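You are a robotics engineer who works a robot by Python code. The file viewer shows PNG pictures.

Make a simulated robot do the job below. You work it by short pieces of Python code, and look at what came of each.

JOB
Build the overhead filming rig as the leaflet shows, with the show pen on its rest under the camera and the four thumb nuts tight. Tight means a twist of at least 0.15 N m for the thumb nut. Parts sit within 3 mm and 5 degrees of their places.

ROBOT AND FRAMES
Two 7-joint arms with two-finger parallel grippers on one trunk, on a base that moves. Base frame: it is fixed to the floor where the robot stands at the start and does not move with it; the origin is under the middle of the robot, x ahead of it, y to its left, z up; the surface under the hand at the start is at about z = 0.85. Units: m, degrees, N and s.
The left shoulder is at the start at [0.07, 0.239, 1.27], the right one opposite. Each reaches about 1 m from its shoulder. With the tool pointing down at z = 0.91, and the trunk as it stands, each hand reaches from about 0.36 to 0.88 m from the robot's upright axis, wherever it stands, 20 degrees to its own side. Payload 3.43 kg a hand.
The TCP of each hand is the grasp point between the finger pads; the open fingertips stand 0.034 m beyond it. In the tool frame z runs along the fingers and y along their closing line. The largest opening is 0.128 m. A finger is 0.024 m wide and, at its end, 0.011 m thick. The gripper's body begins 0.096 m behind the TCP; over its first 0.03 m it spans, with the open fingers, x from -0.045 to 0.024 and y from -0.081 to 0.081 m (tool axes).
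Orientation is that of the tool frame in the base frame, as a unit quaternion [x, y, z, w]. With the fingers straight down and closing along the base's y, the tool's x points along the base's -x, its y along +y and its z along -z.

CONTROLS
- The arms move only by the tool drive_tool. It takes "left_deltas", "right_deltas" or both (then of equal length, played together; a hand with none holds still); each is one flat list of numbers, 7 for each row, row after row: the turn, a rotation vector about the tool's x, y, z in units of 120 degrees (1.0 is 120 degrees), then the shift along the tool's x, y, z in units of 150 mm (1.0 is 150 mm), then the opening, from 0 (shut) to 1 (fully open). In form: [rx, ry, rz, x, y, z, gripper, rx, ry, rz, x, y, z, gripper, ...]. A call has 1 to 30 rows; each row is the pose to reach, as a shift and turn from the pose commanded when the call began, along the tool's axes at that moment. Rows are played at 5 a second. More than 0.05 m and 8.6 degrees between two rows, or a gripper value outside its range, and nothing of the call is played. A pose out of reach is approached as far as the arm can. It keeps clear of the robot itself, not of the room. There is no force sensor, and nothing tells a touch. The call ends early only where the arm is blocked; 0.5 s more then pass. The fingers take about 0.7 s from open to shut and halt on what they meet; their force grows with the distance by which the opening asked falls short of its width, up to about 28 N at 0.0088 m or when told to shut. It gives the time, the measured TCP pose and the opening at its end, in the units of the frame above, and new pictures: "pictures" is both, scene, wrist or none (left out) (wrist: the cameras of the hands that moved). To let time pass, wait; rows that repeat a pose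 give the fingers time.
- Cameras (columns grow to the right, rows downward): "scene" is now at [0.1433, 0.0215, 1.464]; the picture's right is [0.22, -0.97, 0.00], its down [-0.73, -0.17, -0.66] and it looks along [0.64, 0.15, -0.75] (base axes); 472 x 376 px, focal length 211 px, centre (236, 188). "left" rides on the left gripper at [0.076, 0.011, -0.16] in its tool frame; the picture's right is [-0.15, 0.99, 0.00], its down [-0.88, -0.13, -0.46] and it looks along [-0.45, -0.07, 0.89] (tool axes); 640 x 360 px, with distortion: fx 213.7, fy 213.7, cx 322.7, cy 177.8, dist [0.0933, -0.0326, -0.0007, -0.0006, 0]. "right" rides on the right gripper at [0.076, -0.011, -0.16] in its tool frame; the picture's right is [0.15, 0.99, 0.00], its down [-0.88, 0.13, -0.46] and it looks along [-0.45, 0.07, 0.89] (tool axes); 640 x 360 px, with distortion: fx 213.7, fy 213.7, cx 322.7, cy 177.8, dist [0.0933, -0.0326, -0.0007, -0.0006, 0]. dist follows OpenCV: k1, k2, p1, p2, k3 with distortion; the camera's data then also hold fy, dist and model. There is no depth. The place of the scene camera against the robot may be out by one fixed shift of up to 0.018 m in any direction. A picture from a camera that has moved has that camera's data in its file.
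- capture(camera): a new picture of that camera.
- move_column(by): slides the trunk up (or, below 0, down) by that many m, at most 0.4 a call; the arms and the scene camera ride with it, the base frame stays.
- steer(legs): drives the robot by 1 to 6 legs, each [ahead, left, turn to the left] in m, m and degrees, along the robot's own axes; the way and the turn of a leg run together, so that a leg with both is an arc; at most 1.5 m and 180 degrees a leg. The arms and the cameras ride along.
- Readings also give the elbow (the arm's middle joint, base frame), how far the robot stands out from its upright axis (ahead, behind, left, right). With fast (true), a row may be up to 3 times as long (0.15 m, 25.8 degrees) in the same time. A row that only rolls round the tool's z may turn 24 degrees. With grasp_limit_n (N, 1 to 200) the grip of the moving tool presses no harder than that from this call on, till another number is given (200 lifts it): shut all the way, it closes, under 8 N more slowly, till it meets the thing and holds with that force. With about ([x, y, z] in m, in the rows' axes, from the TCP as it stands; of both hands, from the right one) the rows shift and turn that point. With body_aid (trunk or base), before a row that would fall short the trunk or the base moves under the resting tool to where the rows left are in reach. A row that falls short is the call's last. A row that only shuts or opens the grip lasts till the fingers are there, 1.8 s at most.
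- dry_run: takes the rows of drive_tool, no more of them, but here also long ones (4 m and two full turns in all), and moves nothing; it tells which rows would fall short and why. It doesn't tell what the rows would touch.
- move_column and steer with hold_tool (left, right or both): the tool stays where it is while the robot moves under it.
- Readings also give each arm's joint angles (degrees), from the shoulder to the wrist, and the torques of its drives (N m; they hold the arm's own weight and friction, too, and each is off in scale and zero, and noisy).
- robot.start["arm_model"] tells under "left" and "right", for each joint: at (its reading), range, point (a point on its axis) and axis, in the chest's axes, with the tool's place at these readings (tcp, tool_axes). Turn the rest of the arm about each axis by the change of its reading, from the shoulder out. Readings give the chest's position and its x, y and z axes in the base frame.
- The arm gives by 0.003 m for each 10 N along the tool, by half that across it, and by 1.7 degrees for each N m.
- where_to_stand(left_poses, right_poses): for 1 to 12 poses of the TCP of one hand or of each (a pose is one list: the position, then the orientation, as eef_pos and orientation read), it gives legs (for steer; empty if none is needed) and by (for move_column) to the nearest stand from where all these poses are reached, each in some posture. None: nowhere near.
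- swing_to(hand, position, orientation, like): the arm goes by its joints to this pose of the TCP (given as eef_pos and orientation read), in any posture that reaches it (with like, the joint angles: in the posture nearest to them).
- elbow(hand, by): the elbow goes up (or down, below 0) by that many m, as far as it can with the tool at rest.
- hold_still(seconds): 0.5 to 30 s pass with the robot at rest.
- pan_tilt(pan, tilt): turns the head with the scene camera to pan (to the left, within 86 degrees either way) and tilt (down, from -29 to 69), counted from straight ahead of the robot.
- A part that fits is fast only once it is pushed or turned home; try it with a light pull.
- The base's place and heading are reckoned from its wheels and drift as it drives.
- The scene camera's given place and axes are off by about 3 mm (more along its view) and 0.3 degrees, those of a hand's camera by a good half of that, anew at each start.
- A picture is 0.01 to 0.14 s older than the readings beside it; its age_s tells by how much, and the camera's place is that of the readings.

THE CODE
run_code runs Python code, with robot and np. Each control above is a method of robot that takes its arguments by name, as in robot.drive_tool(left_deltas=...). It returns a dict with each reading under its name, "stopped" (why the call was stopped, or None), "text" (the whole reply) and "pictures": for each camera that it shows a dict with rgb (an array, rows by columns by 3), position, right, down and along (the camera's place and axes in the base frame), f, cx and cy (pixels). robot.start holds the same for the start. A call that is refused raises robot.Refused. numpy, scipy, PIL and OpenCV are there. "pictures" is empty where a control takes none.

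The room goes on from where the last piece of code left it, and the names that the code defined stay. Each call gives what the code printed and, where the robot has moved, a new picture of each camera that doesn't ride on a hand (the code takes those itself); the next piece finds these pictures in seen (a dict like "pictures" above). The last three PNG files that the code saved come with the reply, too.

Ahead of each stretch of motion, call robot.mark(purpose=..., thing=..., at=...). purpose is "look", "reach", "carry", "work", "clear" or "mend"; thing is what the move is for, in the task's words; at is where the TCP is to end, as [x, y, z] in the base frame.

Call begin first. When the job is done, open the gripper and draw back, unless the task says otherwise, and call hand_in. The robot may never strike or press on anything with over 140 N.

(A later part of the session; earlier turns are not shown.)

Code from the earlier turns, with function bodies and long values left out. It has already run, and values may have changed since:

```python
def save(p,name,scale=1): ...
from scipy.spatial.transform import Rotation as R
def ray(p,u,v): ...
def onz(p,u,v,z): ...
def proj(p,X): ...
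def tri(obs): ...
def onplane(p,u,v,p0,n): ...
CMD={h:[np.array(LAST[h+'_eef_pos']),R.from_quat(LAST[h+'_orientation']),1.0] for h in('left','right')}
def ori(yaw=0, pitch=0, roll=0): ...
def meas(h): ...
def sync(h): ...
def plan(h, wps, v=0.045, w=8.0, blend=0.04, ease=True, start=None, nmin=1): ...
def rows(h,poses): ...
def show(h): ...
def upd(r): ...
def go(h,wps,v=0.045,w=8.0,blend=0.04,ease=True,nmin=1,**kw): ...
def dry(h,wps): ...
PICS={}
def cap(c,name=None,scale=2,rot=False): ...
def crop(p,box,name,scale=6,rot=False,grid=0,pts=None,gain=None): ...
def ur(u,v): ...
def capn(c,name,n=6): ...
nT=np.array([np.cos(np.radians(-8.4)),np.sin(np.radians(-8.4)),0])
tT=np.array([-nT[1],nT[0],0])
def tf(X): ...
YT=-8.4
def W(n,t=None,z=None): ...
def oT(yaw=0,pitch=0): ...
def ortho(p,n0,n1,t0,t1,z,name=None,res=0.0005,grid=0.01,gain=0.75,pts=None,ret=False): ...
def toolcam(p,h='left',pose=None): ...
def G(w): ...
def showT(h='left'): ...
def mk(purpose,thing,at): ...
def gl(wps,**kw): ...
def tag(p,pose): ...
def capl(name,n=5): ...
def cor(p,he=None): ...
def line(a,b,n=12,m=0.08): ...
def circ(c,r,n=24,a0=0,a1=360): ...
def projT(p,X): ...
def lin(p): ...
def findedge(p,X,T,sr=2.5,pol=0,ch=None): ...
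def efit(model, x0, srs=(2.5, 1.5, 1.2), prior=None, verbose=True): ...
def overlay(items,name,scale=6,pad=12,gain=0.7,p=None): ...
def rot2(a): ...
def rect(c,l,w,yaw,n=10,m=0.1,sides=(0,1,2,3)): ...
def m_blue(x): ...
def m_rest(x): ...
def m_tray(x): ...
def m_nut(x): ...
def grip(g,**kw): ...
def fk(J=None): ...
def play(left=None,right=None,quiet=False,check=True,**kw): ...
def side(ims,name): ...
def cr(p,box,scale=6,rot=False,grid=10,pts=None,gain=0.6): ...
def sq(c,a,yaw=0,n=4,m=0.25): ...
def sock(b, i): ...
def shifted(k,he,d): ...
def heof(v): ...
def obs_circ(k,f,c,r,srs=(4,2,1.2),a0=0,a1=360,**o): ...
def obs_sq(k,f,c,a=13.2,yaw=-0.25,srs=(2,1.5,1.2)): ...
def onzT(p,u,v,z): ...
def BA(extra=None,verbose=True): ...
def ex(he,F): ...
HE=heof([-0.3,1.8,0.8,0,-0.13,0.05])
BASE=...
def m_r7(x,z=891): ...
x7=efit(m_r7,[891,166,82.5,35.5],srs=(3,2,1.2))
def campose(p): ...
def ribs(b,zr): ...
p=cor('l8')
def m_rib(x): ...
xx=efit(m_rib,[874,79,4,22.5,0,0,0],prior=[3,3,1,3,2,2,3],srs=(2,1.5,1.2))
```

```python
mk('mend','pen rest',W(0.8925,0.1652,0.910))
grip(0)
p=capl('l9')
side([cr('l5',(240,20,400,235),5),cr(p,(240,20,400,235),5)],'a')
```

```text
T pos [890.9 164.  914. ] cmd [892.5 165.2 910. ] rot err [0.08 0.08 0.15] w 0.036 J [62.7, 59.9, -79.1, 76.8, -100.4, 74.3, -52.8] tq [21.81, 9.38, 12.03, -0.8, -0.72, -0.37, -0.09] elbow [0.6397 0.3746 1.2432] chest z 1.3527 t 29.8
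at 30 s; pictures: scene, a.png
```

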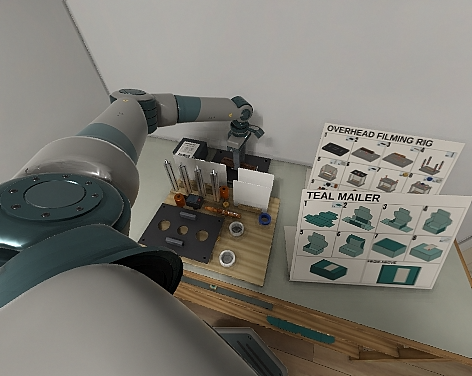

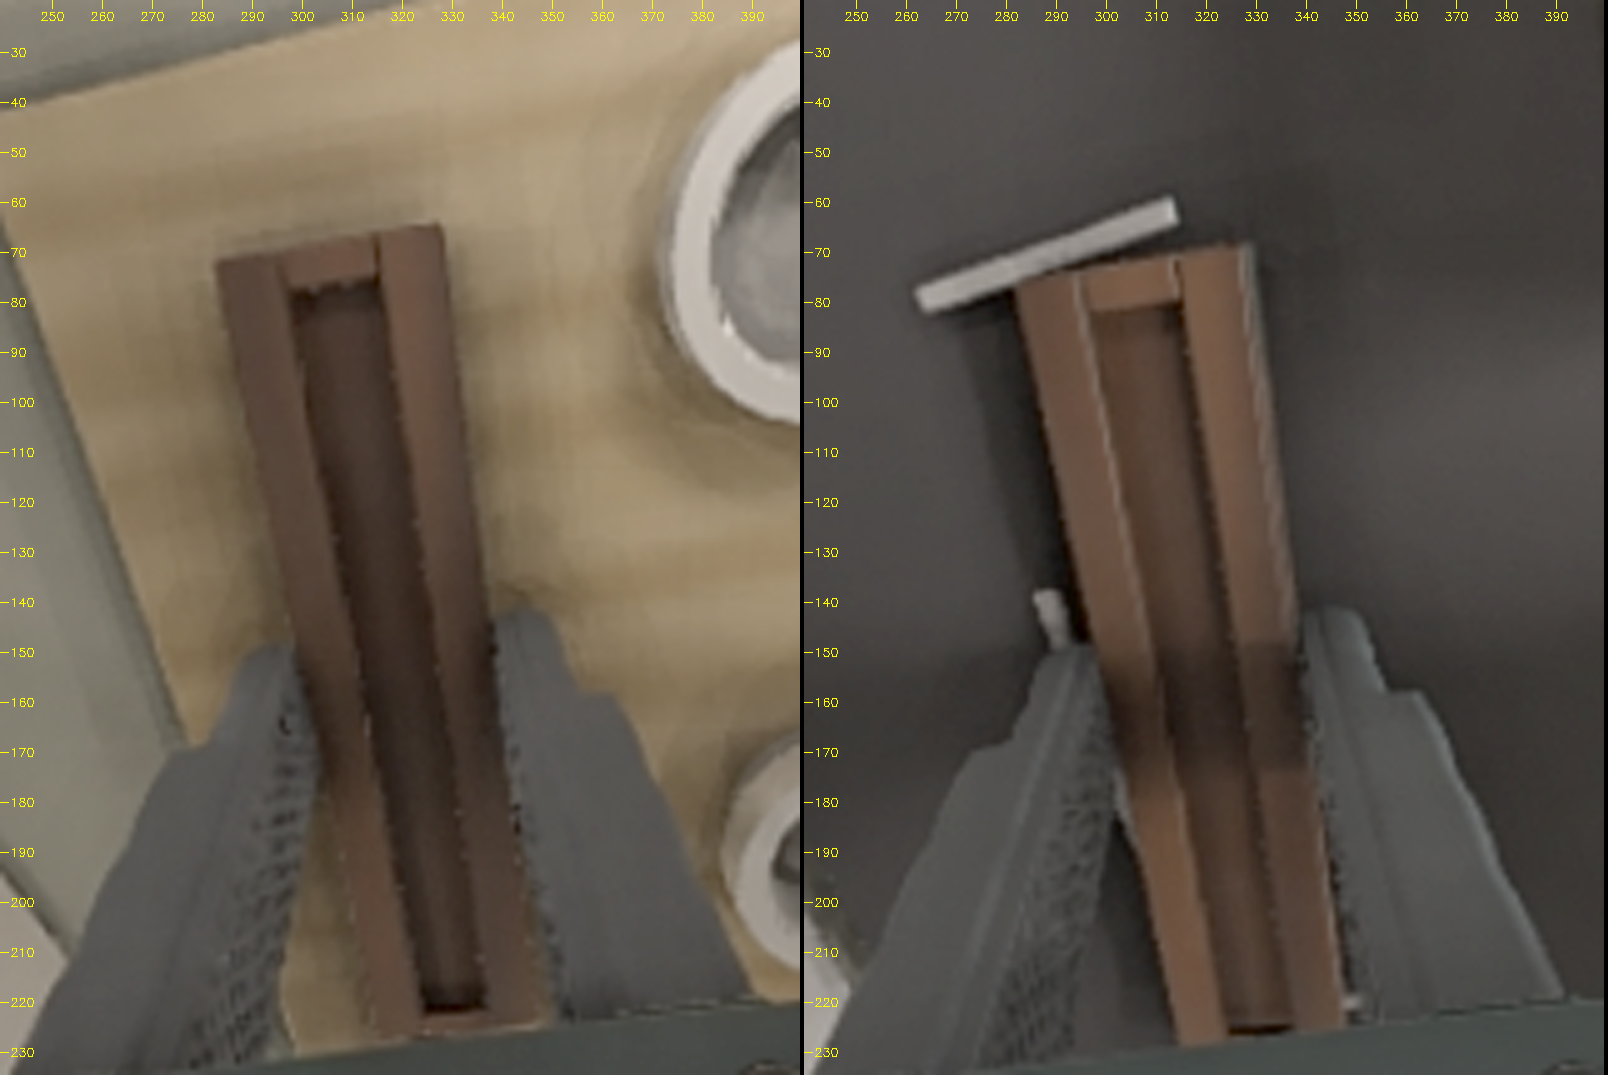

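```python
mk('mend','pen rest',W(0.8955,0.165,0.914))
gl([(W(0.8925,0.1652,0.914),oT(82)),(W(0.896,0.165,0.914),oT(89.7))],v=0.005,w=5,blend=0.002)
p=capl('l10')
def m_rib1(x):
    P=ribs(x,874.3)
    return [(p,*line(P(-20,-79.45),P(20,-79.45),8),{}),(p,*line(P(-20,-82.75),P(20,-82.75),8),{}),(p,*line(P(21.94,-81.8),P(21.94,-80.2),2),{}),(p,*line(P(-21.94,-81.8),P(-21.94,-80.2),2),{})]
xb=efit(m_rib1,BASE,srs=(3,2,1.2))
x=efit(lambda x:m_r7(x,893),[896,167,89.7,35.5],srs=(3,2,1.2))
side([cr(p,(240,20,400,235),5)],'a')
```

```text
T pos [895.7 164.2 917.3] cmd [896. 165. 914.] rot err [-0.08 -0.09 -0.06] w 0.0355 J [62.8, 59.8, -78.4, 76.4, -100.5, 74.8, -44.8] tq [21.87, 9.12, 11.64, -0.38, -0.36, 0.31, 0.01] elbow [0.6432 0.3745 1.2465] chest z 1.3527 t 31.2
fit [895.25 167.72   0.17] sd [0.26 0.04 0.17] med res 0.11 n=20
fit [897.11 222.09  89.29  36.74] sd [0.47 0.27 0.54 0.29] med res 0.22 n=20
at 31 s; pictures: scene, a.png
```

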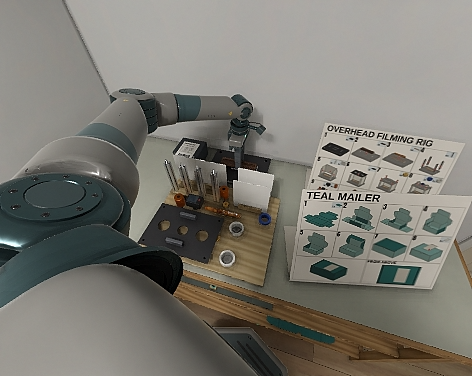

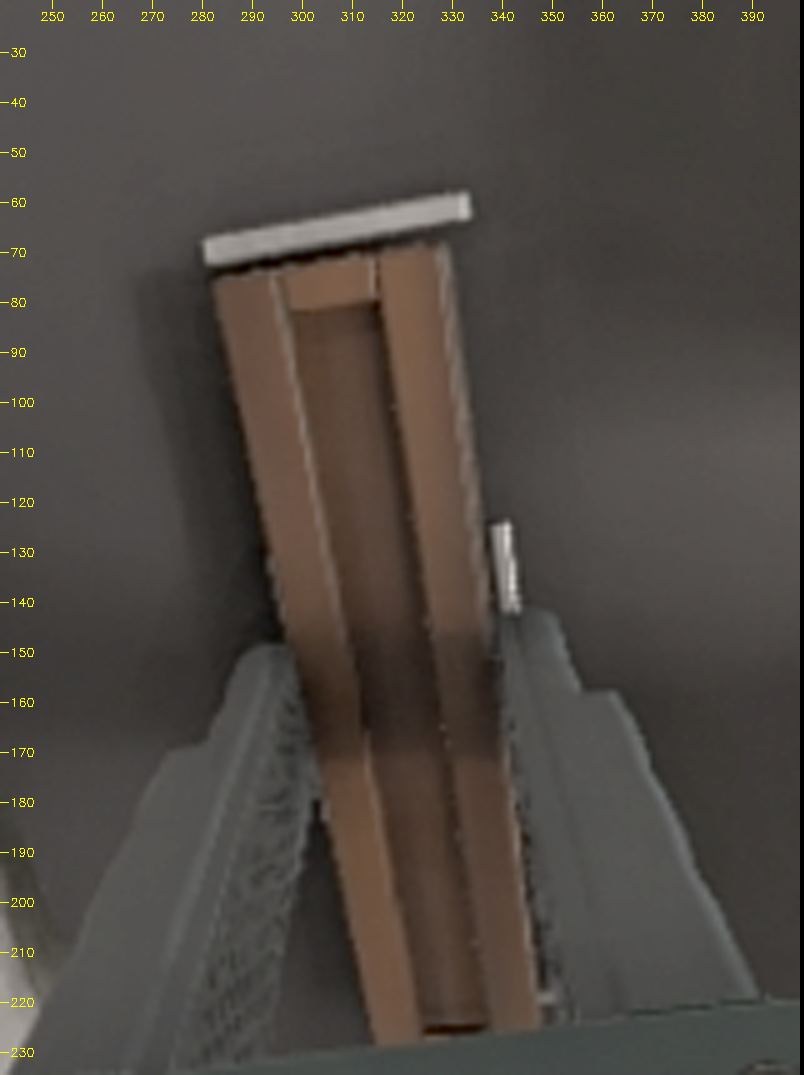

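```python
mk('carry','pen rest',W(0.896,0.165,0.9068))
gl([(W(0.896,0.165,0.9068),oT(89.7))],v=0.004)
mk('clear','pen rest',W(0.896,0.165,0.96))
grip(G(0.052))
gl([(W(0.896,0.160,0.97),oT(89.7),G(0.056))],v=0.035)
p=capl('l11')
xb=efit(lambda x:[(p,*sq(sock([x[0],x[1],870,x[2],140,220],i),13.2,x[2]),{}) for i in ['FR','FL','BR']],BASE)
x=efit(lambda x:[(p,*e,{}) for e in rect([x[0],x[1],887],152.2,x[3],x[2],sides=(0,2))]+[(p,e[0][s],e[1][s],{}) for e,s in zip(rect([x[0],x[1],887],152.2,x[3],x[2],sides=(1,3)),(slice(6,10),slice(0,4)))],[xb[0],xb[1],89.7,35.5])
side([ortho(p,0.79,1.02,0.02,0.31,0.880,res=0.00025,grid=0.01,gain=0.5)],'a')
```

```text
T pos [895.9 164.2 911.1] cmd [896.  165.  906.8] rot err [-0.15 -0.17 -0.06] w 0.0357 J [62.3, 59.4, -78.5, 75.8, -100.7, 74.1, -44.9] tq [20.55, 8.84, 10.68, 0.22, -0.26, 0.09, 0.0] elbow [0.644  0.374  1.2452] chest z 1.3528 t 32.3
T pos [895.6 164.2 909.4] cmd [896.  165.  906.8] rot err [-0.08 -0.09 -0.06] w 0.0517 J [62.2, 59.4, -78.5, 75.8, -100.7, 74.0, -45.0] tq [21.36, 9.48, 11.38, -0.19, -0.26, 0.18, 0.02] elbow [0.6438 0.3732 1.2428] chest z 1.3527 t 32.9
T pos [895.7 158.2 973. ] cmd [896. 160. 970.] rot err [-0.31 -0.18 -0.06] w 0.0559 J [66.9, 61.7, -76.8, 80.7, -99.6, 80.7, -42.9] tq [21.55, 8.61, 12.16, -0.12, -0.22, 0.28, -0.04] elbow [0.6429 0.3851 1.2663] chest z 1.3527 t 34.4
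fit [897.1  167.46  -0.9 ] sd [0.19 0.16 0.1 ] med res 0.20 n=35
fit [897.11 169.45  89.2   35.21] sd [0.12 0.06 0.15 0.09] med res 0.07 n=18
at 34 s; pictures: scene, a.png
```

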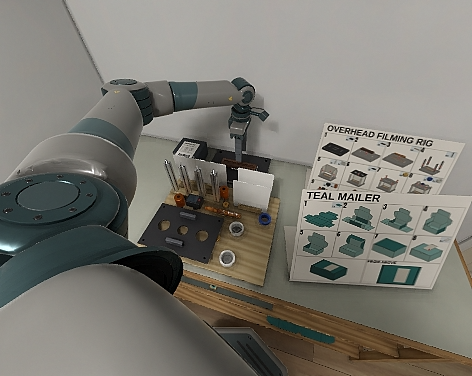

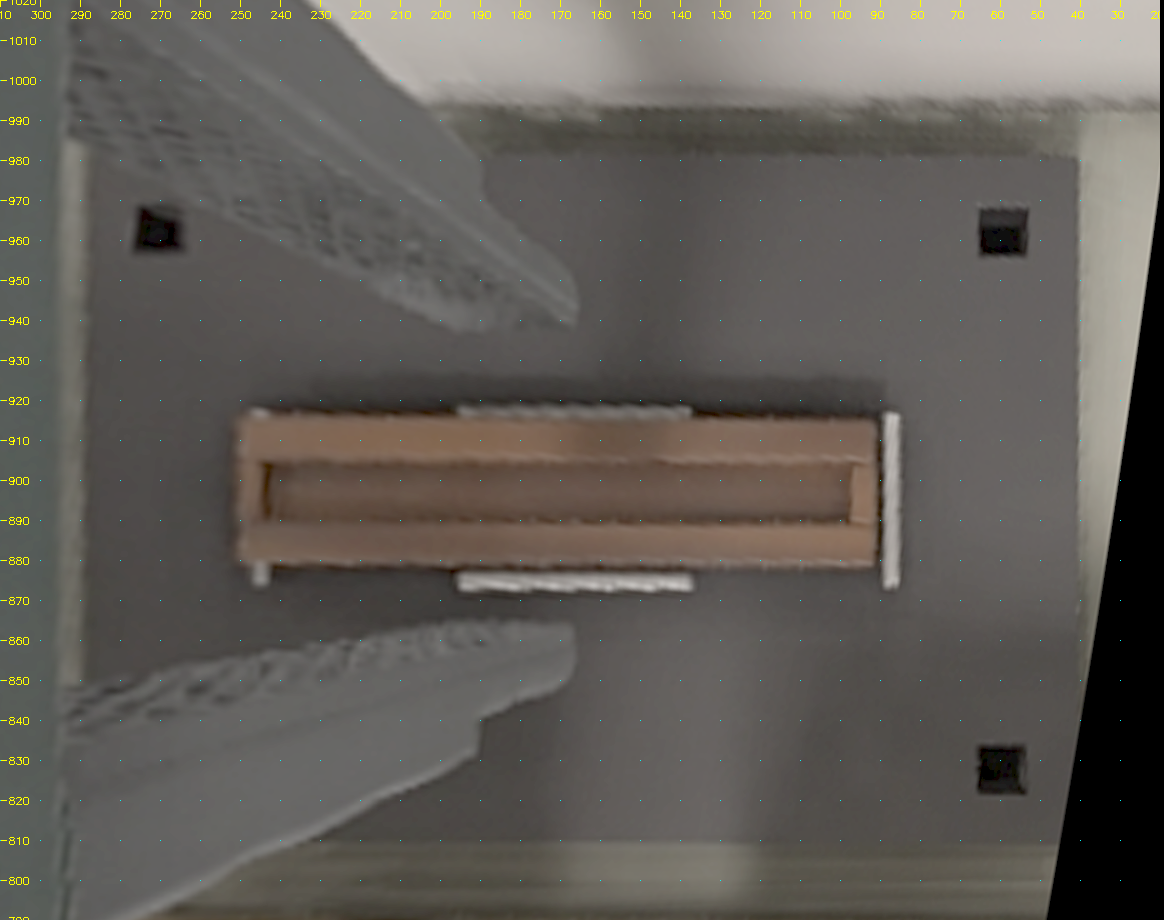

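```python
def fitbase(k,ids,x0=None,dz=True):
    # fit base pose in this picture; 4th parameter = camera height error
    x0=list(BASE[:3] if x0 is None else x0)+[0]
    return efit(lambda x:[(shifted(k,HE,[0,0,x[3]]),*sq(sock([x[0],x[1],870,x[2],140,220],i),13.2,x[2]),{}) for i in ids],x0,prior=[50,50,5,1.5],srs=(3,1.5,1.2))
xb=fitbase('l11',['FR','BR','BL'])
q=shifted('l11',HE,[0,0,xb[3]])
x4=efit(lambda x:[(cor('l4'),*e,{}) for e in rect([x[0],x[1],878],x[2],x[3],x[4],sides=(1,2,3))]+[(cor('l3'),*e,{}) for e in rect([x[5],x[6],878],x[2],x[3],x[4])],[540.4,11,152,35.5,-4.5,540.4,11])
def m11(x):
    M=rot2(x[2]); P=lambda a,b:np.array([x[0],x[1],x[3]+x[4]*a/76])+M@np.array([a,b,0]); l=x4[2]/2; w=x4[3]/2
    return [(q,*line(P(-l,-w),P(-l,w),8),{}),(q,*line(P(l,-w),P(l,w),8),{})]+[(q,*line(P(a,s*w),P(b,s*w),8),{}) for s in(-1,1) for a,b in((-74,-35),(33,66))]
efit(m11,[896.5,168,89.7,889,0])
for k in('l2','l3','l6','l7'): pass
side([ortho(cor('l2'),0.60,0.72,0.07,0.20,0.867,res=0.0002,gain=0.6),ortho(cor('l6'),0.60,0.72,0.09,0.26,0.867,res=0.0002,gain=0.6)],'a')
side([cr('leaf1',(255,110,330,160),12,rot=True,gain=1),cr('leaf2',(340,80,385,110),16,rot=True,gain=0.7)],'b')
```

```text
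fit [895.75 168.36  -0.17   0.6 ] sd [0.05 0.04 0.02 0.12] med res 0.11 n=52
fit [540.8   10.68 152.6   35.51  -4.57 541.52  10.61] sd [0.1  0.1  0.17 0.12 0.1  0.08 0.08] med res 0.15 n=64
fit [896.72 167.6   89.76 887.18   2.87] sd [0.05 0.07 0.05 0.42 0.4 ] med res 0.11 n=48
at 34 s; pictures: a.png, b.png
```

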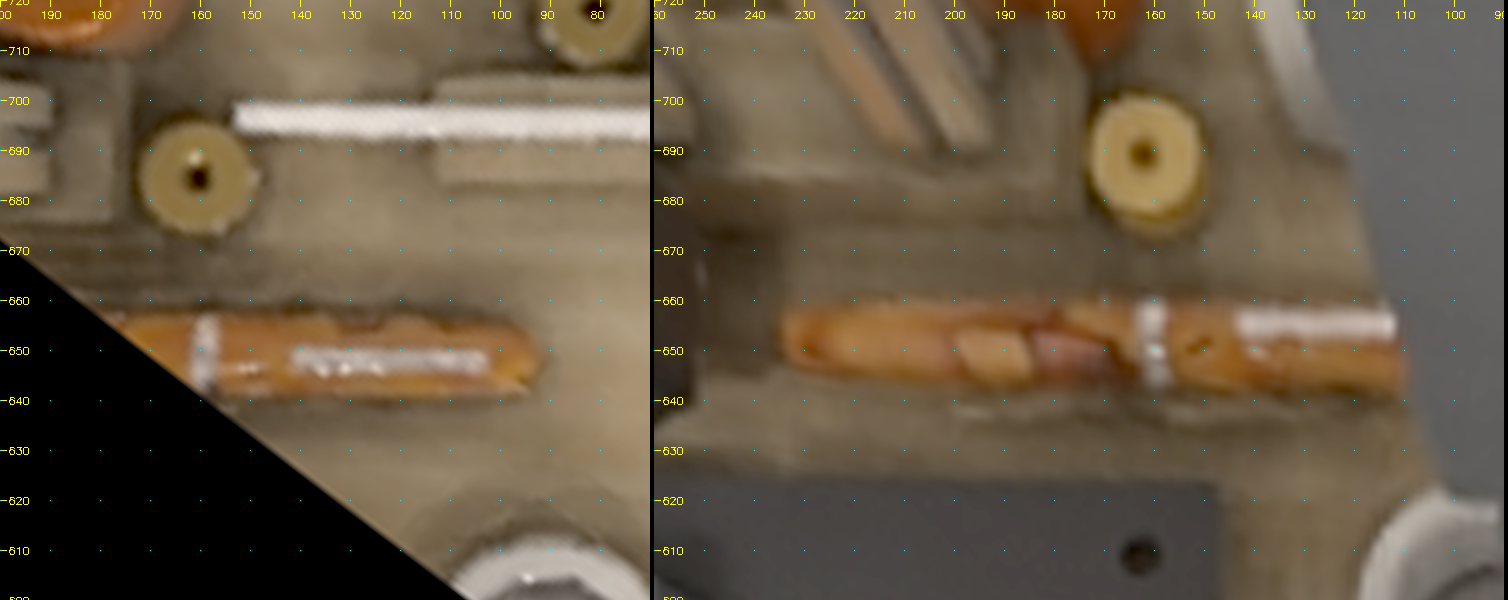

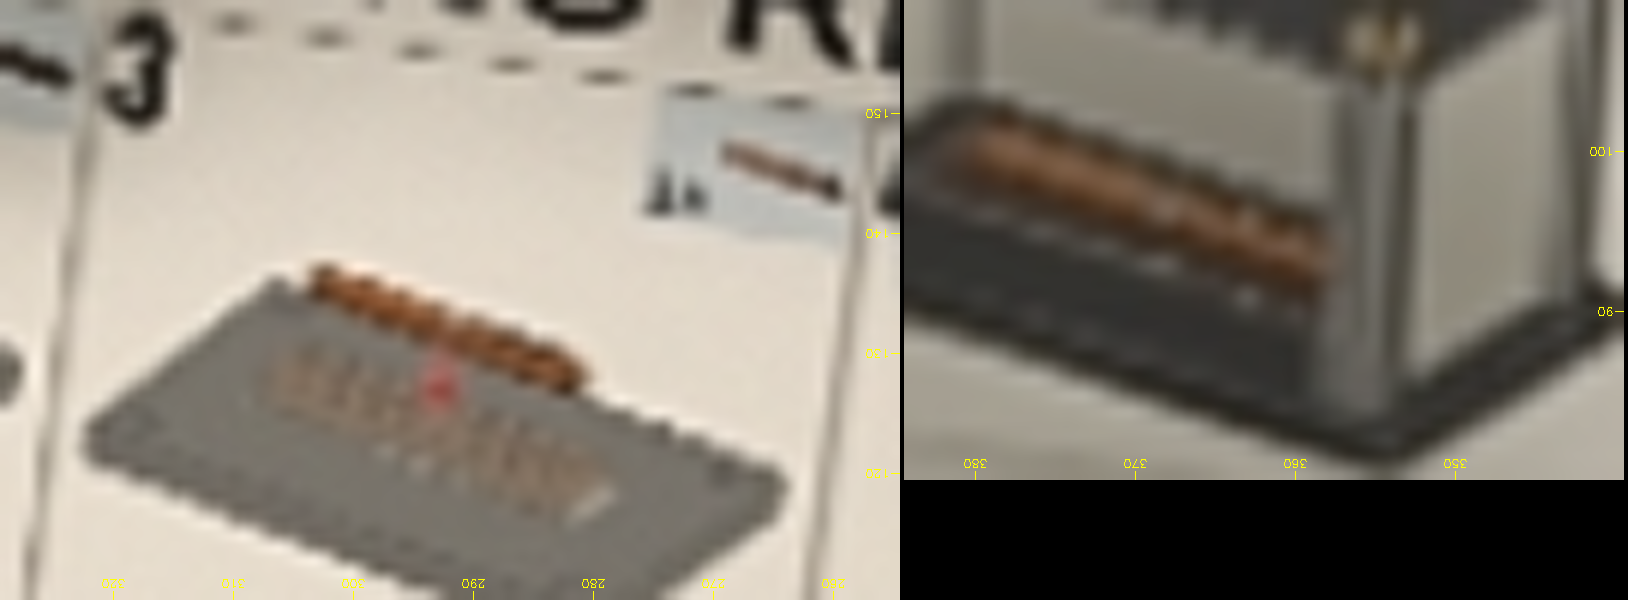

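```python
def oL(yaw,lean=0): return R.from_rotvec(-np.radians(lean)*tT)*oT(yaw)
def at(pt,rot,d=0,x=0):  # TCP so that the point (table mm) is d beyond the TCP and x along tool x
    return W(np.array(pt,float)/1000)-rot.apply([x/1000,0,d/1000])
def Wm(n,t,z): return W(n/1000,t/1000,z/1000)
rp=oL(90.4,10); PEN=np.array([650,130,867.6])
mk('reach','show pen',at(PEN,rp,31))
gl([(Wm(885,155,1090),oL(90,0),G(0.04)),(Wm(640,130,1088),oL(90,4),G(0.028)),(at(PEN,rp,31+120),rp),(at(PEN,rp,31+40),rp)],blend=0.035)
p=capl('l12'); print((tf(campose(p)[0])*1000).round(1))
side([cr(p,(180,0,460,240),4),ortho(p,0.59,0.72,0.06,0.20,0.8676,res=0.0002,gain=0.6)],'a')
```

```text
T pos [636.8 129.9 937.9] cmd [637.7 130.  937.5] rot err [-0.24 -0.19 -0.41] w 0.0279 J [56.9, 72.9, -87.4, 135.3, -128.4, 77.7, 6.9] tq [11.92, 9.91, 9.83, 1.85, -0.55, 0.14, 0.06] elbow [0.5924 0.4545 1.2602] chest z 1.3475 t 37.8
[638.  128.6 938.6]
at 38 s; pictures: scene, a.png
```

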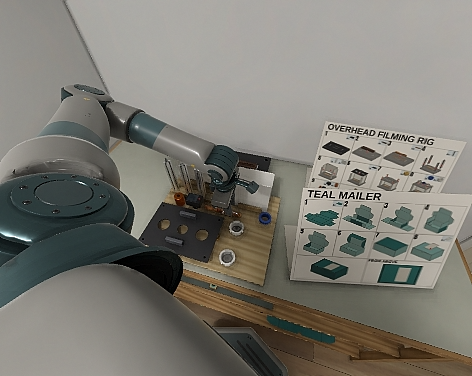

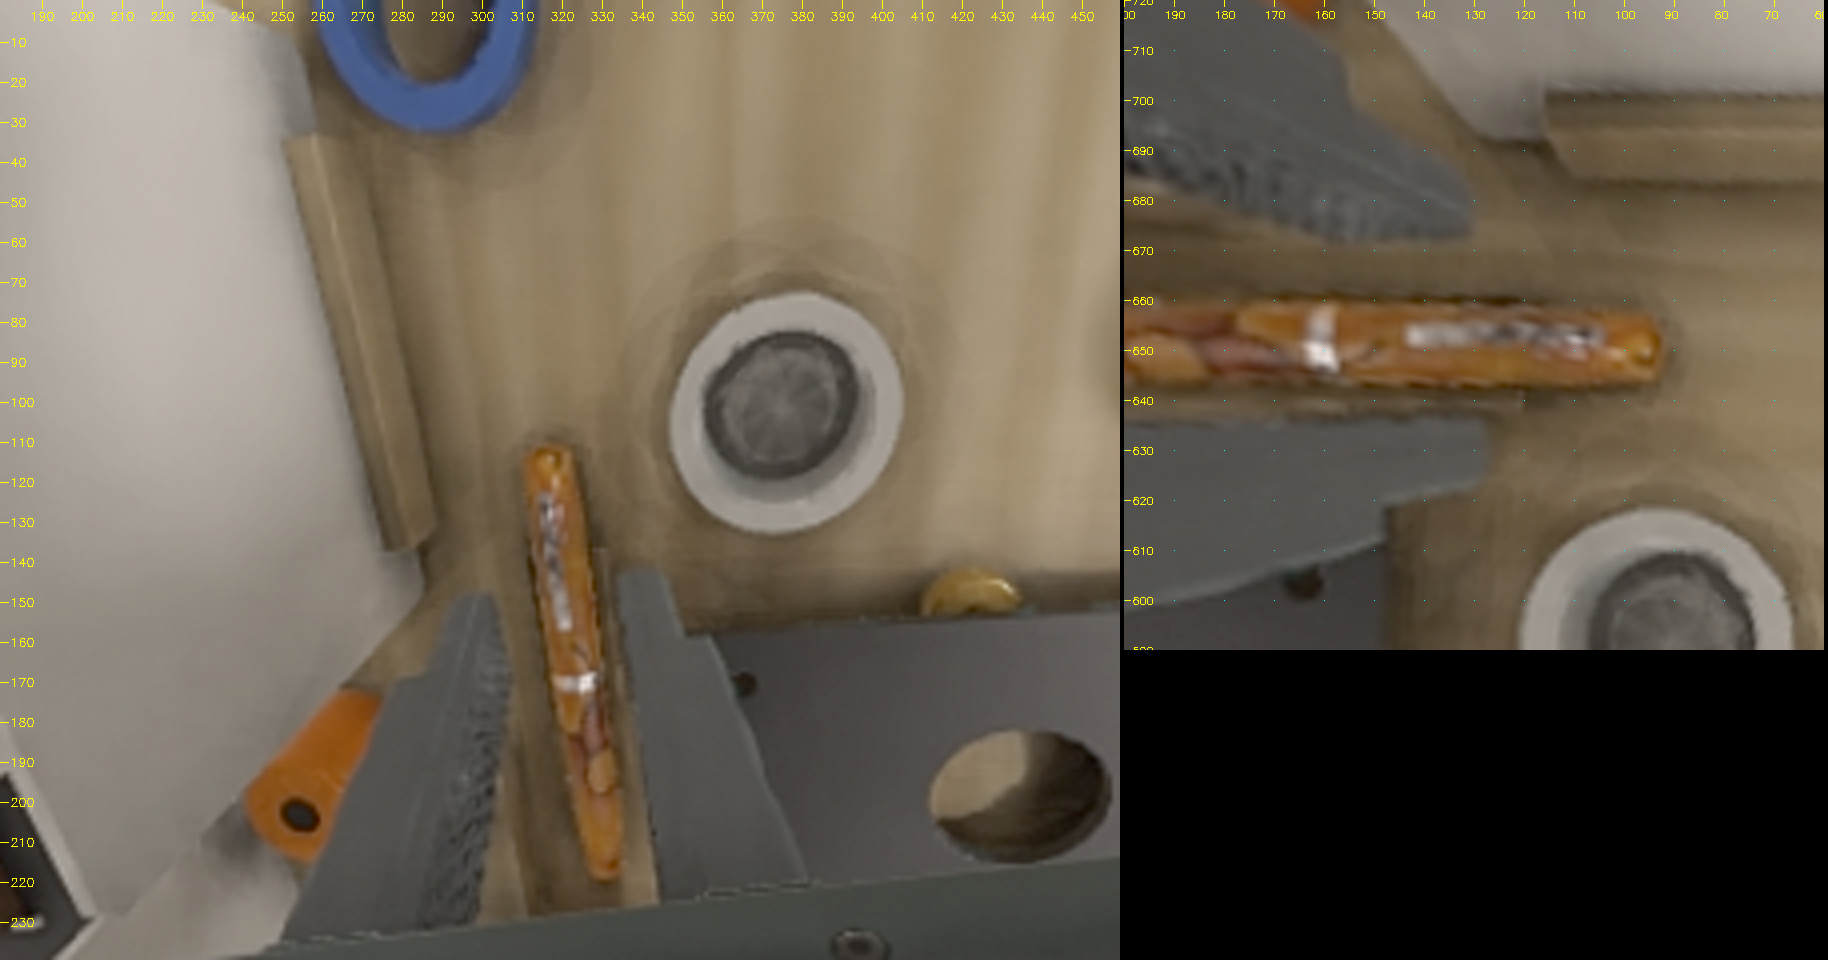

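```python
side([np.vstack([ortho(cor(k),0.62,0.68,0.08,0.25,0.860,res=0.00012,gain=0.6) for k in('l3','l12')])],'a')
p=cor('l12')
def cylx(p,c,r,yaw,a,b,n=10):
    # silhouette lines of a horizontal cylinder along t
    d=rot2(yaw)@np.array([0,1,0.]); c=np.array(c,float); v=tf(p['position'])*1000-c; v-=d*(v@d); D=np.linalg.norm(v); v/=D; s=np.cross(d,v)
    k=r/D; return [line(c+d*a+r*(v*k+sg*s*np.sqrt(1-k*k)),c+d*b+r*(v*k+sg*s*np.sqrt(1-k*k)),n) for sg in(1,-1)]
efit(lambda x:[(p,*e,dict(ch=[1,0,-1.3])) for e in cylx(p,[x[0],130,868],x[1],x[2],-15,22)],[651.3,8,0])
efit(lambda x:[(p,*e,dict(ch=[1,0,-1.3])) for e in cylx(p,[x[0],205,868],x[1],x[2],-15,12)],[651.3,8,0])
```

```text
fit [651.07   7.43  -0.32] sd [0.08 0.07 0.4 ] med res 0.13 n=20
fit [651.5    6.85   1.65] sd [0.09 0.09 0.76] med res 0.14 n=20
at 38 s; pictures: a.png
```

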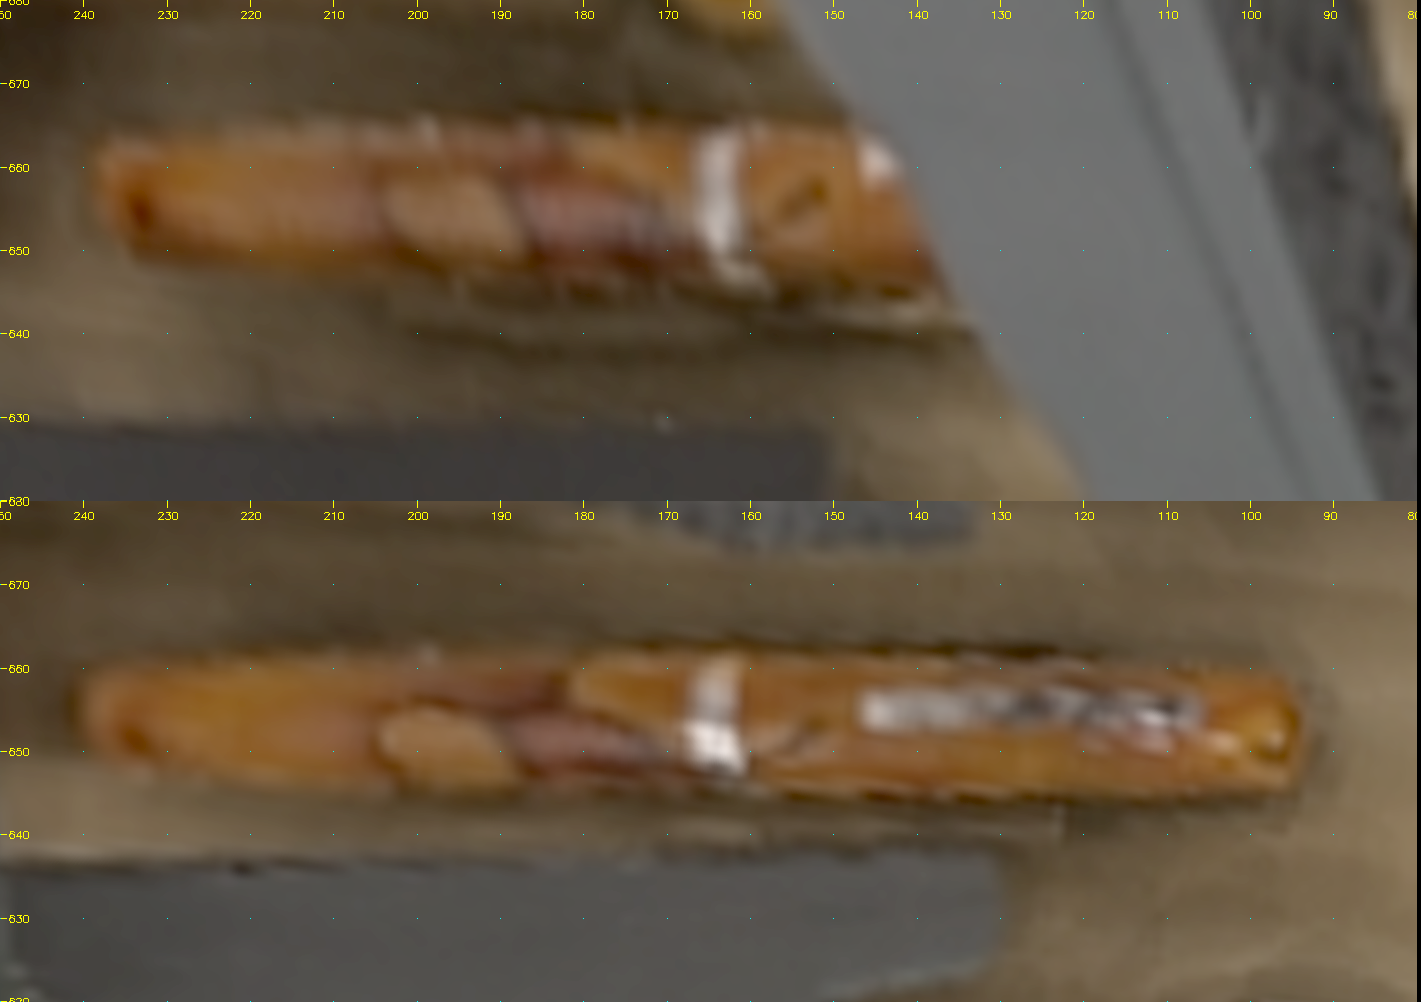

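```python
rp=oL(89.8,10); PEN=np.array([651.2,108.5,867.5])
mk('reach','show pen',at(PEN,rp,29.8))
CMD['left'][2]=G(0.0245)
gl([(at(PEN,rp,29.8+22),rp),(at(PEN,rp,29.8),rp)],v=0.015,blend=0.01)
p=capl('l13'); print((tf(campose(p)[0])*1000).round(1))
side([cr(p,(0,0,640,360),2),cr(p,(280,100,360,240),5)],'a')
```

```text
T pos [646.  107.5 896.8] cmd [646.  108.5 896.8] rot err [-0.07 -0.26 -0.04] w 0.0249 J [53.9, 67.6, -88.3, 129.7, -132.1, 76.1, 7.6] tq [13.32, 9.6, 9.68, 2.3, -0.46, 0.12, -0.01] elbow [0.6011 0.4307 1.2339] chest z 1.3475 t 40.0
[646.4 107.8 897.4]
at 40 s; pictures: scene, a.png
```

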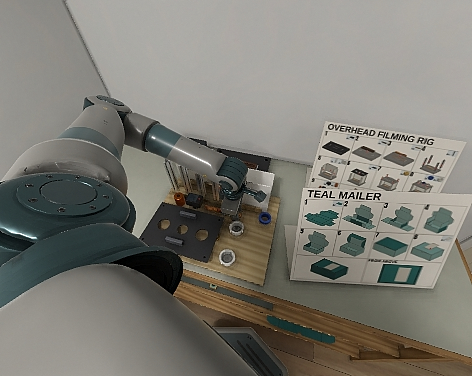

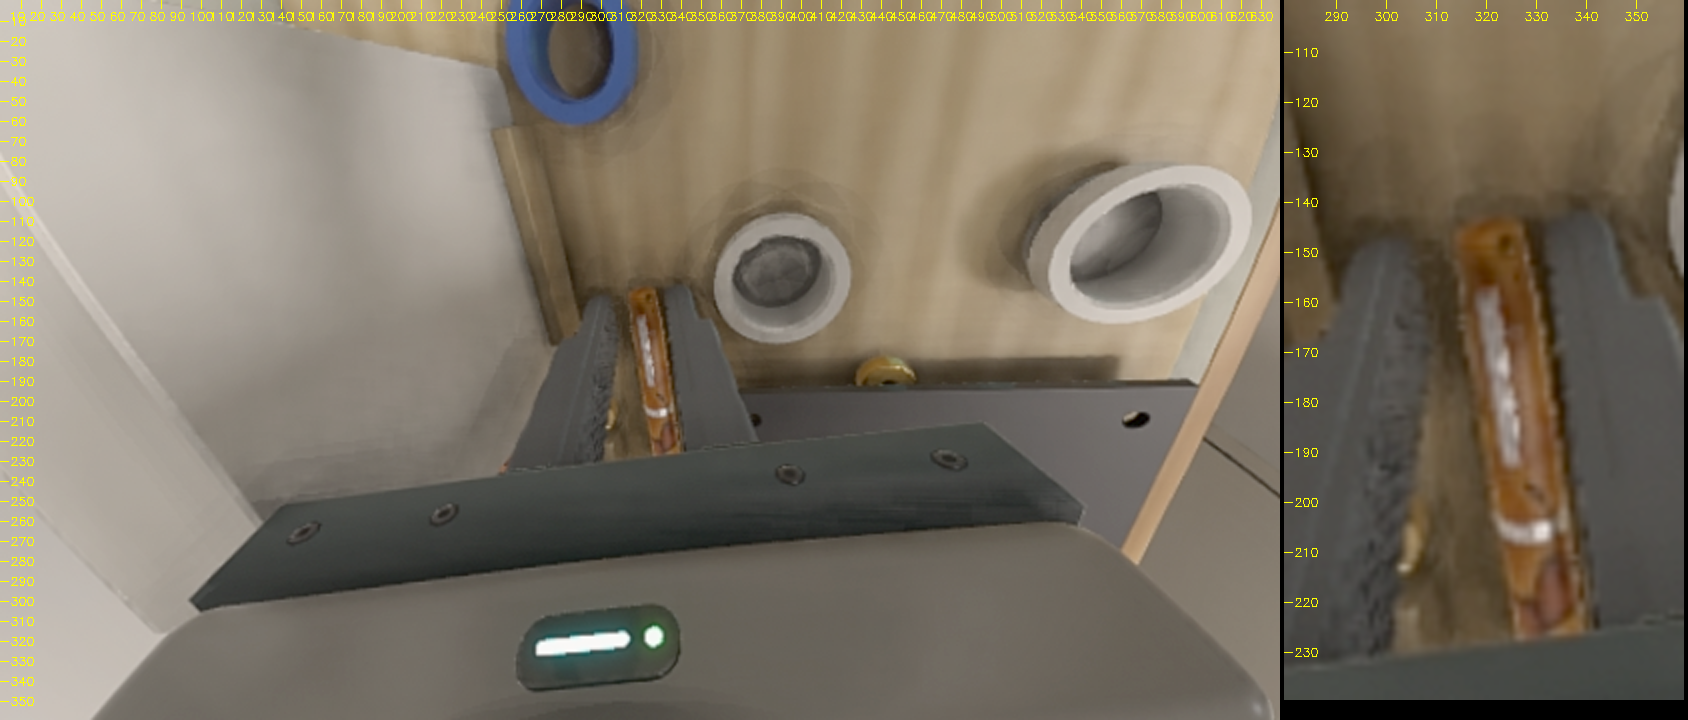

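```python
Mt=np.c_[[-0.1474,0.9891,0],[-0.8809,-0.1313,-0.4547],[-0.4506,-0.0672,0.8902]]
u_,_,vt_=np.linalg.svd(Mt); Mt=u_@vt_; CN=np.array([0.0755,0.0115,-0.1595])
def posed(p,pos,r,he=None):
    # camera of picture p if the tool were at (pos,r)
    if isinstance(p,str): p=PICS[p]
    he=HE if he is None else he
    p=p.get('raw',p); q=dict(p); q['raw']=p; rr=r*R.from_rotvec(he[3:6])
    q['position']=pos+r.apply(CN+he[:3]); q['right'],q['down'],q['along']=rr.apply(Mt.T)
    return q
RT=R.from_euler('z',YT,degrees=True)
def tool(p,he=None): return posed(p,np.zeros(3),RT,he)   # projT(tool(p),X) takes X in tool frame mm
q=tool('l7')
efit(lambda x:[(q,*line([12,x[0]+s*x[1],-40],[12,x[0]+s*x[1],25],14),dict(pol=pl)) for s,pl in((1,1),(-1,-1))],[0,0.6],srs=(1.5,1.2))
efit(lambda x:[(q,*line([12,x[0]+s*x[1],-40],[12,x[0]+s*x[1],25],14),dict(pol=-pl)) for s,pl in((1,1),(-1,-1))],[0,0.6],srs=(1.5,1.2))
q=tool('l13')
efit(lambda x:[(q,*line([-40,x[0]+s*x[1],29],[-5,x[0]+s*x[1],29],12),dict(ch=[1,0,-1.3])) for s in(1,-1)],[1.5,7.4])
pts=np.array([[x,s*12.45+s*dy,z] for x in(12,-12) for s in(1,-1) for dy in (0,11) for z in(34,)]+[[12,s*12.45,z] for s in(1,-1) for z in range(-60,34,10)])
q7=tool('l7')
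side([cr(q,(280,130,370,235),8,pts=projT(q,pts)),cr(q7,(280,130,370,235),8,pts=projT(q7,[[12,0,z] for z in range(-60,35,4)]+[[12,11,34],[12,-11,34]]))],'a')
```

```text
fit [-0.1  1. ] sd [0.03 0.03] med res 0.11 n=28
numpy/_core/fromnumeric.py:3860: RuntimeWarning: Mean of empty slice.
  return _methods._mean(a, axis=axis, dtype=dtype,
numpy/_core/_methods.py:144: RuntimeWarning: invalid value encountered in scalar divide
  ret = ret.dtype.type(ret / rcount)
fit [0.  0.6] sd [nan nan] med res nan n=0
fit [1.6  7.51] sd [0.06 0.06] med res 0.15 n=24
at 40 s; pictures: a.png
```

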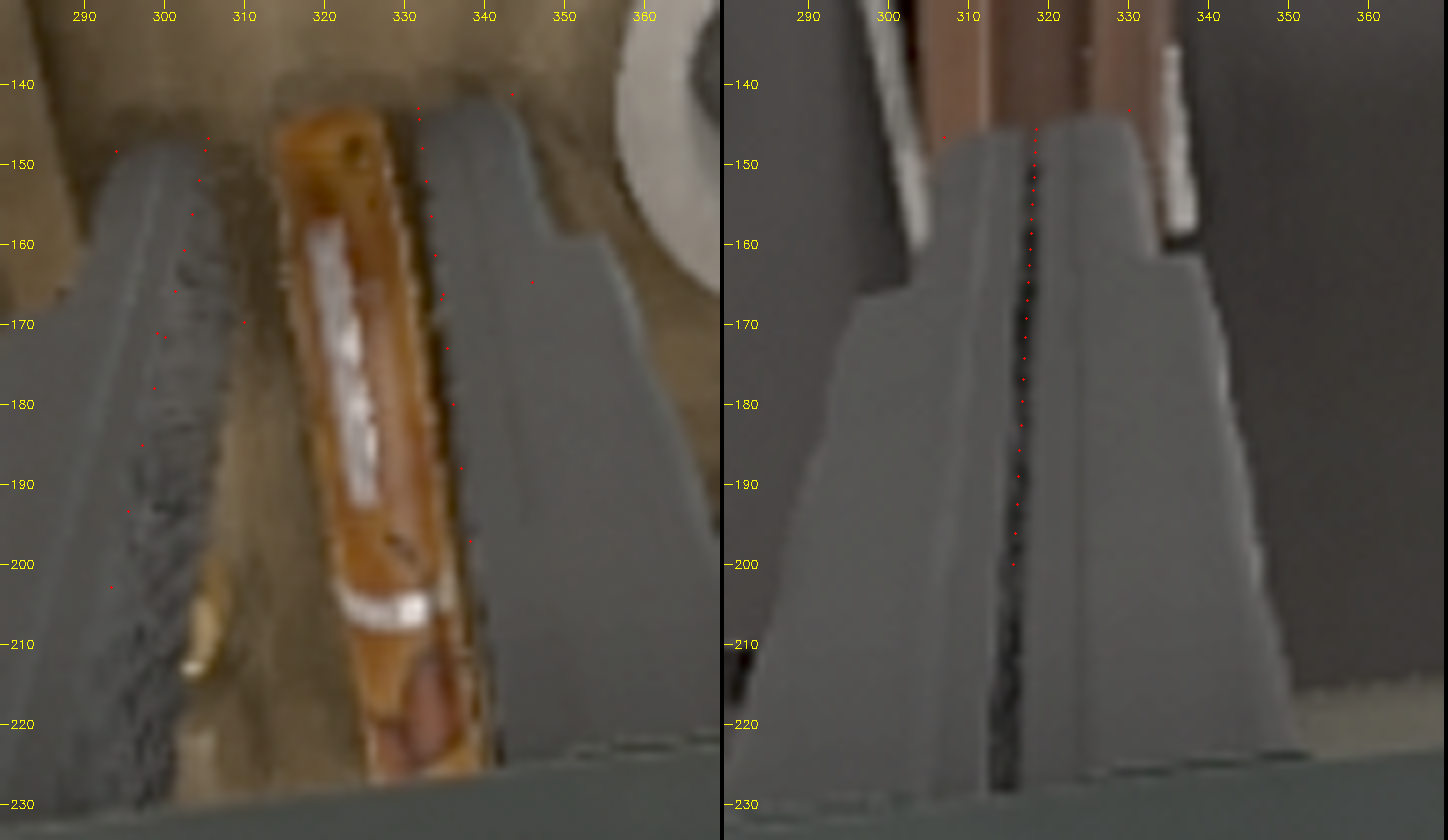

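```python
mk('reach','show pen',CMD['left'][0])
pp=CMD['left'][0]+rp.apply([0,0.0013,0])
play(left=[(pp,rp,0),(pp,rp,0),(pp,rp,0),(pp,rp,0)])
mk('carry','show pen',Wm(891,113,925))
gl([(pp-rp.apply([0,0,0.05]),rp)],v=0.02)
p=capl('l14')
side([cr('l13',(270,100,380,240),6),cr(p,(270,100,380,240),6)],'a')
```

```text
T pos [645.1 108.1 898. ] cmd [644.7 108.5 896.6] rot err [-0.07 -0.26 -0.04] w 0.0131 J [54.5, 67.6, -89.4, 129.7, -132.4, 75.7, 7.9] tq [14.05, 9.68, 9.2, 2.26, -0.39, 0.26, 0.11] elbow [0.6034 0.4295 1.2384] chest z 1.3495 t 41.1
T pos [635.7 107.8 947.2] cmd [636.1 108.5 945.9] rot err [-0.17 -0.18  0.04] w 0.0131 J [57.9, 69.8, -86.5, 135.5, -127.4, 80.8, 8.5] tq [13.71, 9.67, 10.05, 2.52, -0.39, 0.32, -0.04] elbow [0.6013 0.4362 1.2583] chest z 1.3495 t 42.5
at 42 s; pictures: scene, a.png
```

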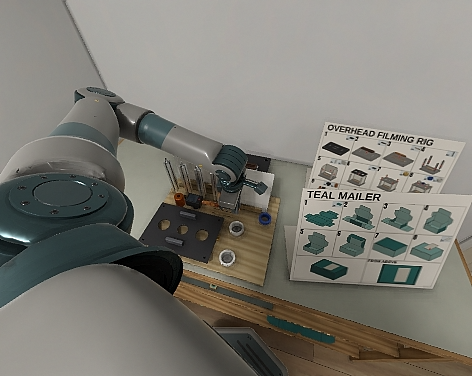

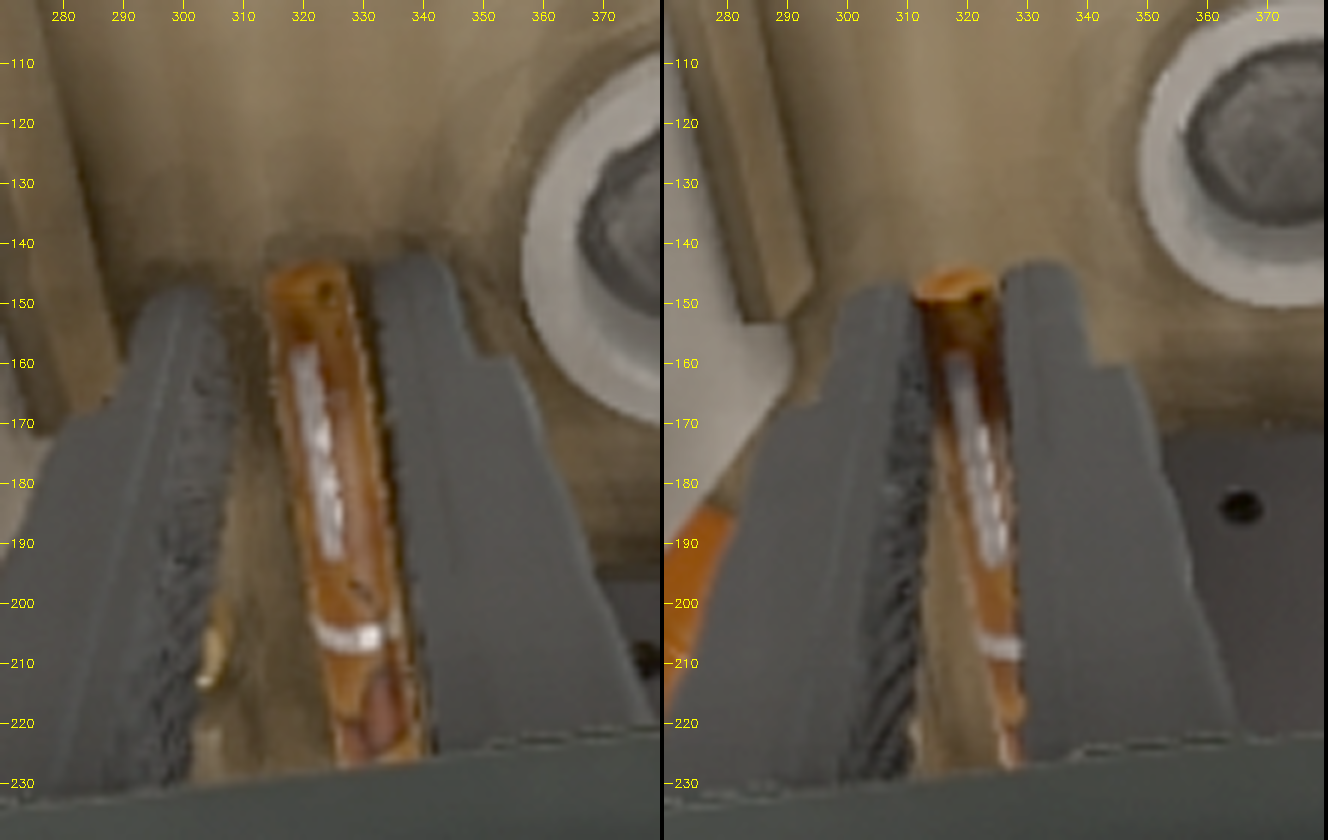

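```python
mk('carry','show pen',Wm(897,113.5,922))
gl([(Wm(632,109,1010),oL(89.8,8)),(Wm(640,110,1108),oL(89.8,3)),(Wm(893,113,1108),oL(89.8,0)),(Wm(897,113.5,938),oL(89.8,0))],v=0.04,blend=0.035)
p=capl('l15'); print((tf(campose(p)[0])*1000).round(1))
xb=fitbase('l15',['FR','BR'])
side([cr(p,(200,0,440,240),4),cr(p,(280,100,360,240),7)],'a')
```

```text
T pos [897.1 113.4 940.6] cmd [897.  113.5 938. ] rot err [ 0.09 -0.08  0.  ] w 0.0131 J [66.8, 56.1, -79.2, 77.5, -100.9, 78.6, -39.9] tq [22.97, 8.23, 11.52, 0.15, -0.36, 0.11, 0.05] elbow [0.6602 0.3484 1.2525] chest z 1.3504 t 46.4
[898.7 112.8 940.3]
fit [896.15 167.66  -0.17   1.4 ] sd [0.07 0.04 0.03 0.13] med res 0.09 n=36
at 46 s; pictures: scene, a.png
```

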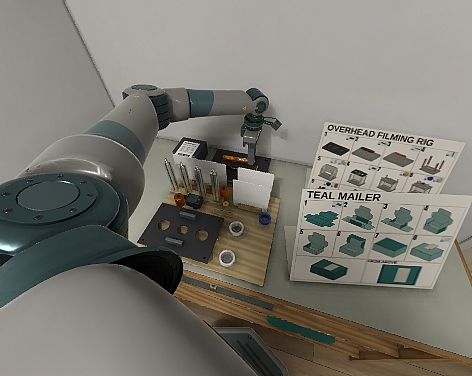

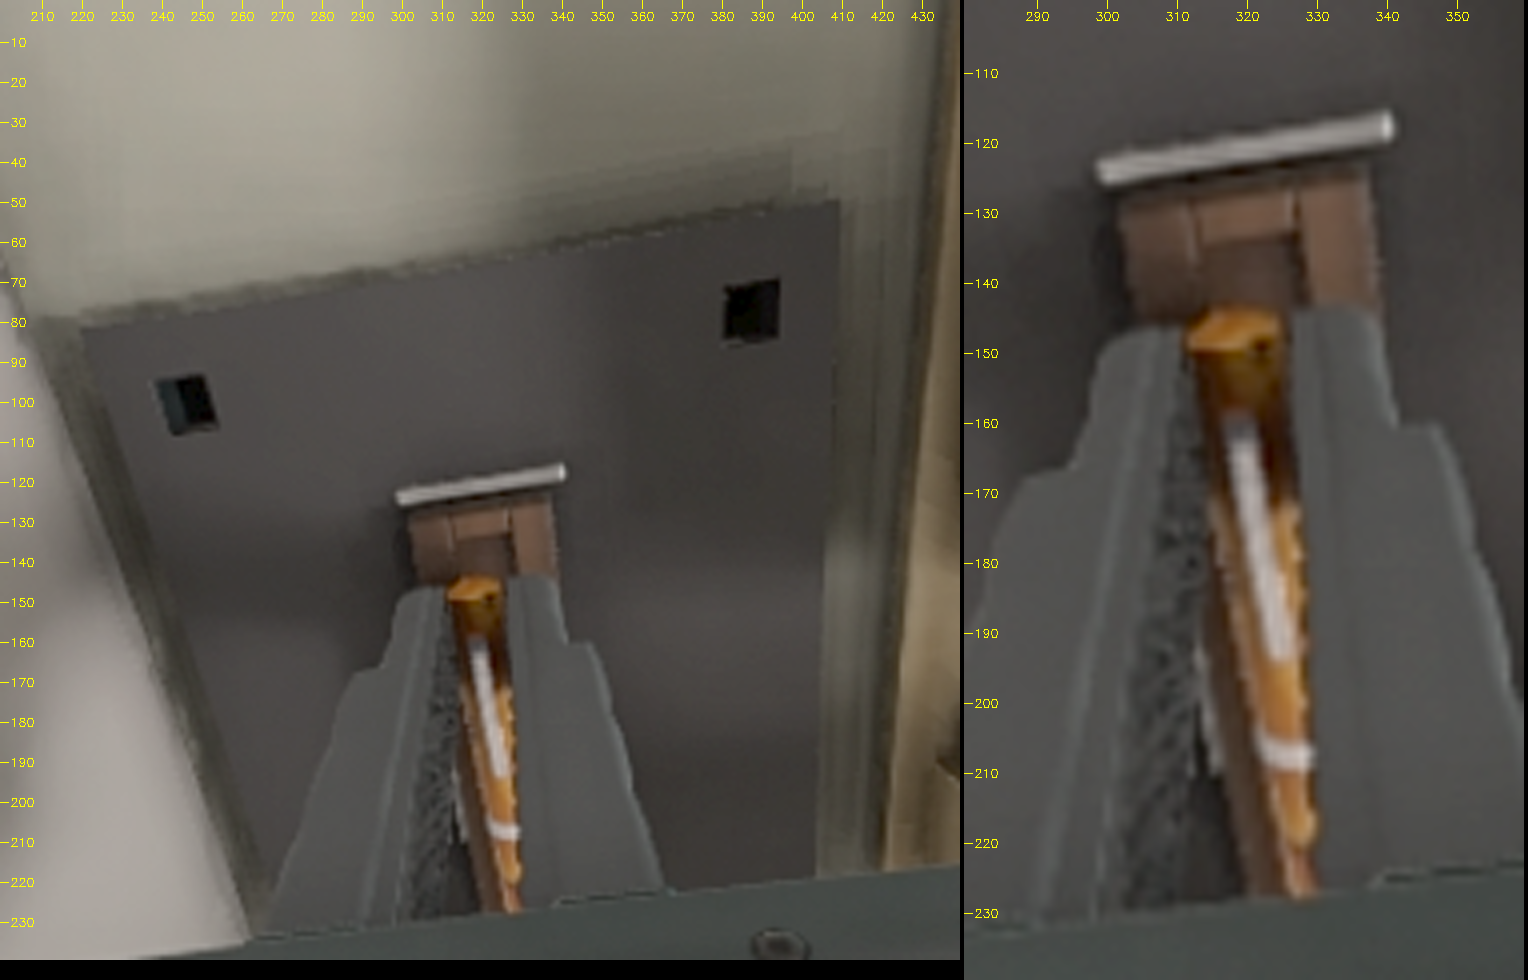

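```python
BASE=np.array([895.7,167.5,-0.2])
def B(a,b,z=870.): return np.array([BASE[0],BASE[1],z])+rot2(BASE[2])@np.array([a,b,0.])
SK={'FR':(-70,-110),'FL':(-70,110),'BR':(70,-110),'BL':(70,110)}
def it_sock(ids): return [(*sq(B(*SK[i]),13.2,BASE[2],5),{}) for i in ids]
def locate(k,items,x0=(0,0,0),pr=(30,30,2,.1,.1,.15),srs=(3,1.5,1.2),cmd=None):
    # true tool pose = commanded + offset (table mm / deg), from known edges
    pos,r=cmd or PICS[k].get('cmd') or CMD['left'][:2]; PICS[k]['cmd']=(pos.copy(),r)
    cam=lambda x:posed(k,pos+W(np.array(x[:3])/1000),R.from_rotvec(np.radians(W(np.array(x[3:6]))))*r)
    x=efit(lambda x:(lambda q:[(q,*i) for i in items])(cam(x)),list(x0)+[0,0,0],prior=pr,srs=srs)
    print('true TCP',(tf(pos)*1000+x[:3]).round(2))
    return x,cam(x)
x,q=locate('l15',it_sock(['FR','BR']),x0=(1,-1,2))
def m15(x):
    P=lambda a,b,z:B(x[0]+a,x[1]+b,z)
    return [(q,*line(P(s*17.9,-75,886.5),P(s*17.9,-62,886.5),6),{}) for s in(1,-1)]+[(q,*line(P(-6,-77+x[2],884),P(6,-77+x[2],884),6),{}),(q,*line(P(9,-77,885),P(17,-77,886),4),{}),(q,*line(P(-9,-77,885),P(-17,-77,886),4),{})]
xr=efit(m15,[1,-0.8,5.5],srs=(1.5,1.2))
qt=tool('l15')
print('pen end',onplane(qt,318.5,143.7,[0,0,0.028],np.array([0,0,1.]))@np.c_[nT,tT,[0,0,1]]*1000)
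side([cr(p,(280,100,360,170),12,pts=np.concatenate([projT(i[0],i[1]) for i in m15(xr)]))],'a')
```

```text
fit [ 1.4  -0.67  3.61 -0.01 -0.04  0.07] sd [0.13 0.1  0.14 0.07 0.08 0.03] med res 0.09 n=46
true TCP [898.4  112.83 941.61]
fit [0.85 0.18 5.69] sd [0.05 0.05 0.07] med res 0.08 n=26
pen end [15.1898  0.5192 28.    ]
at 46 s; pictures: a.png
```

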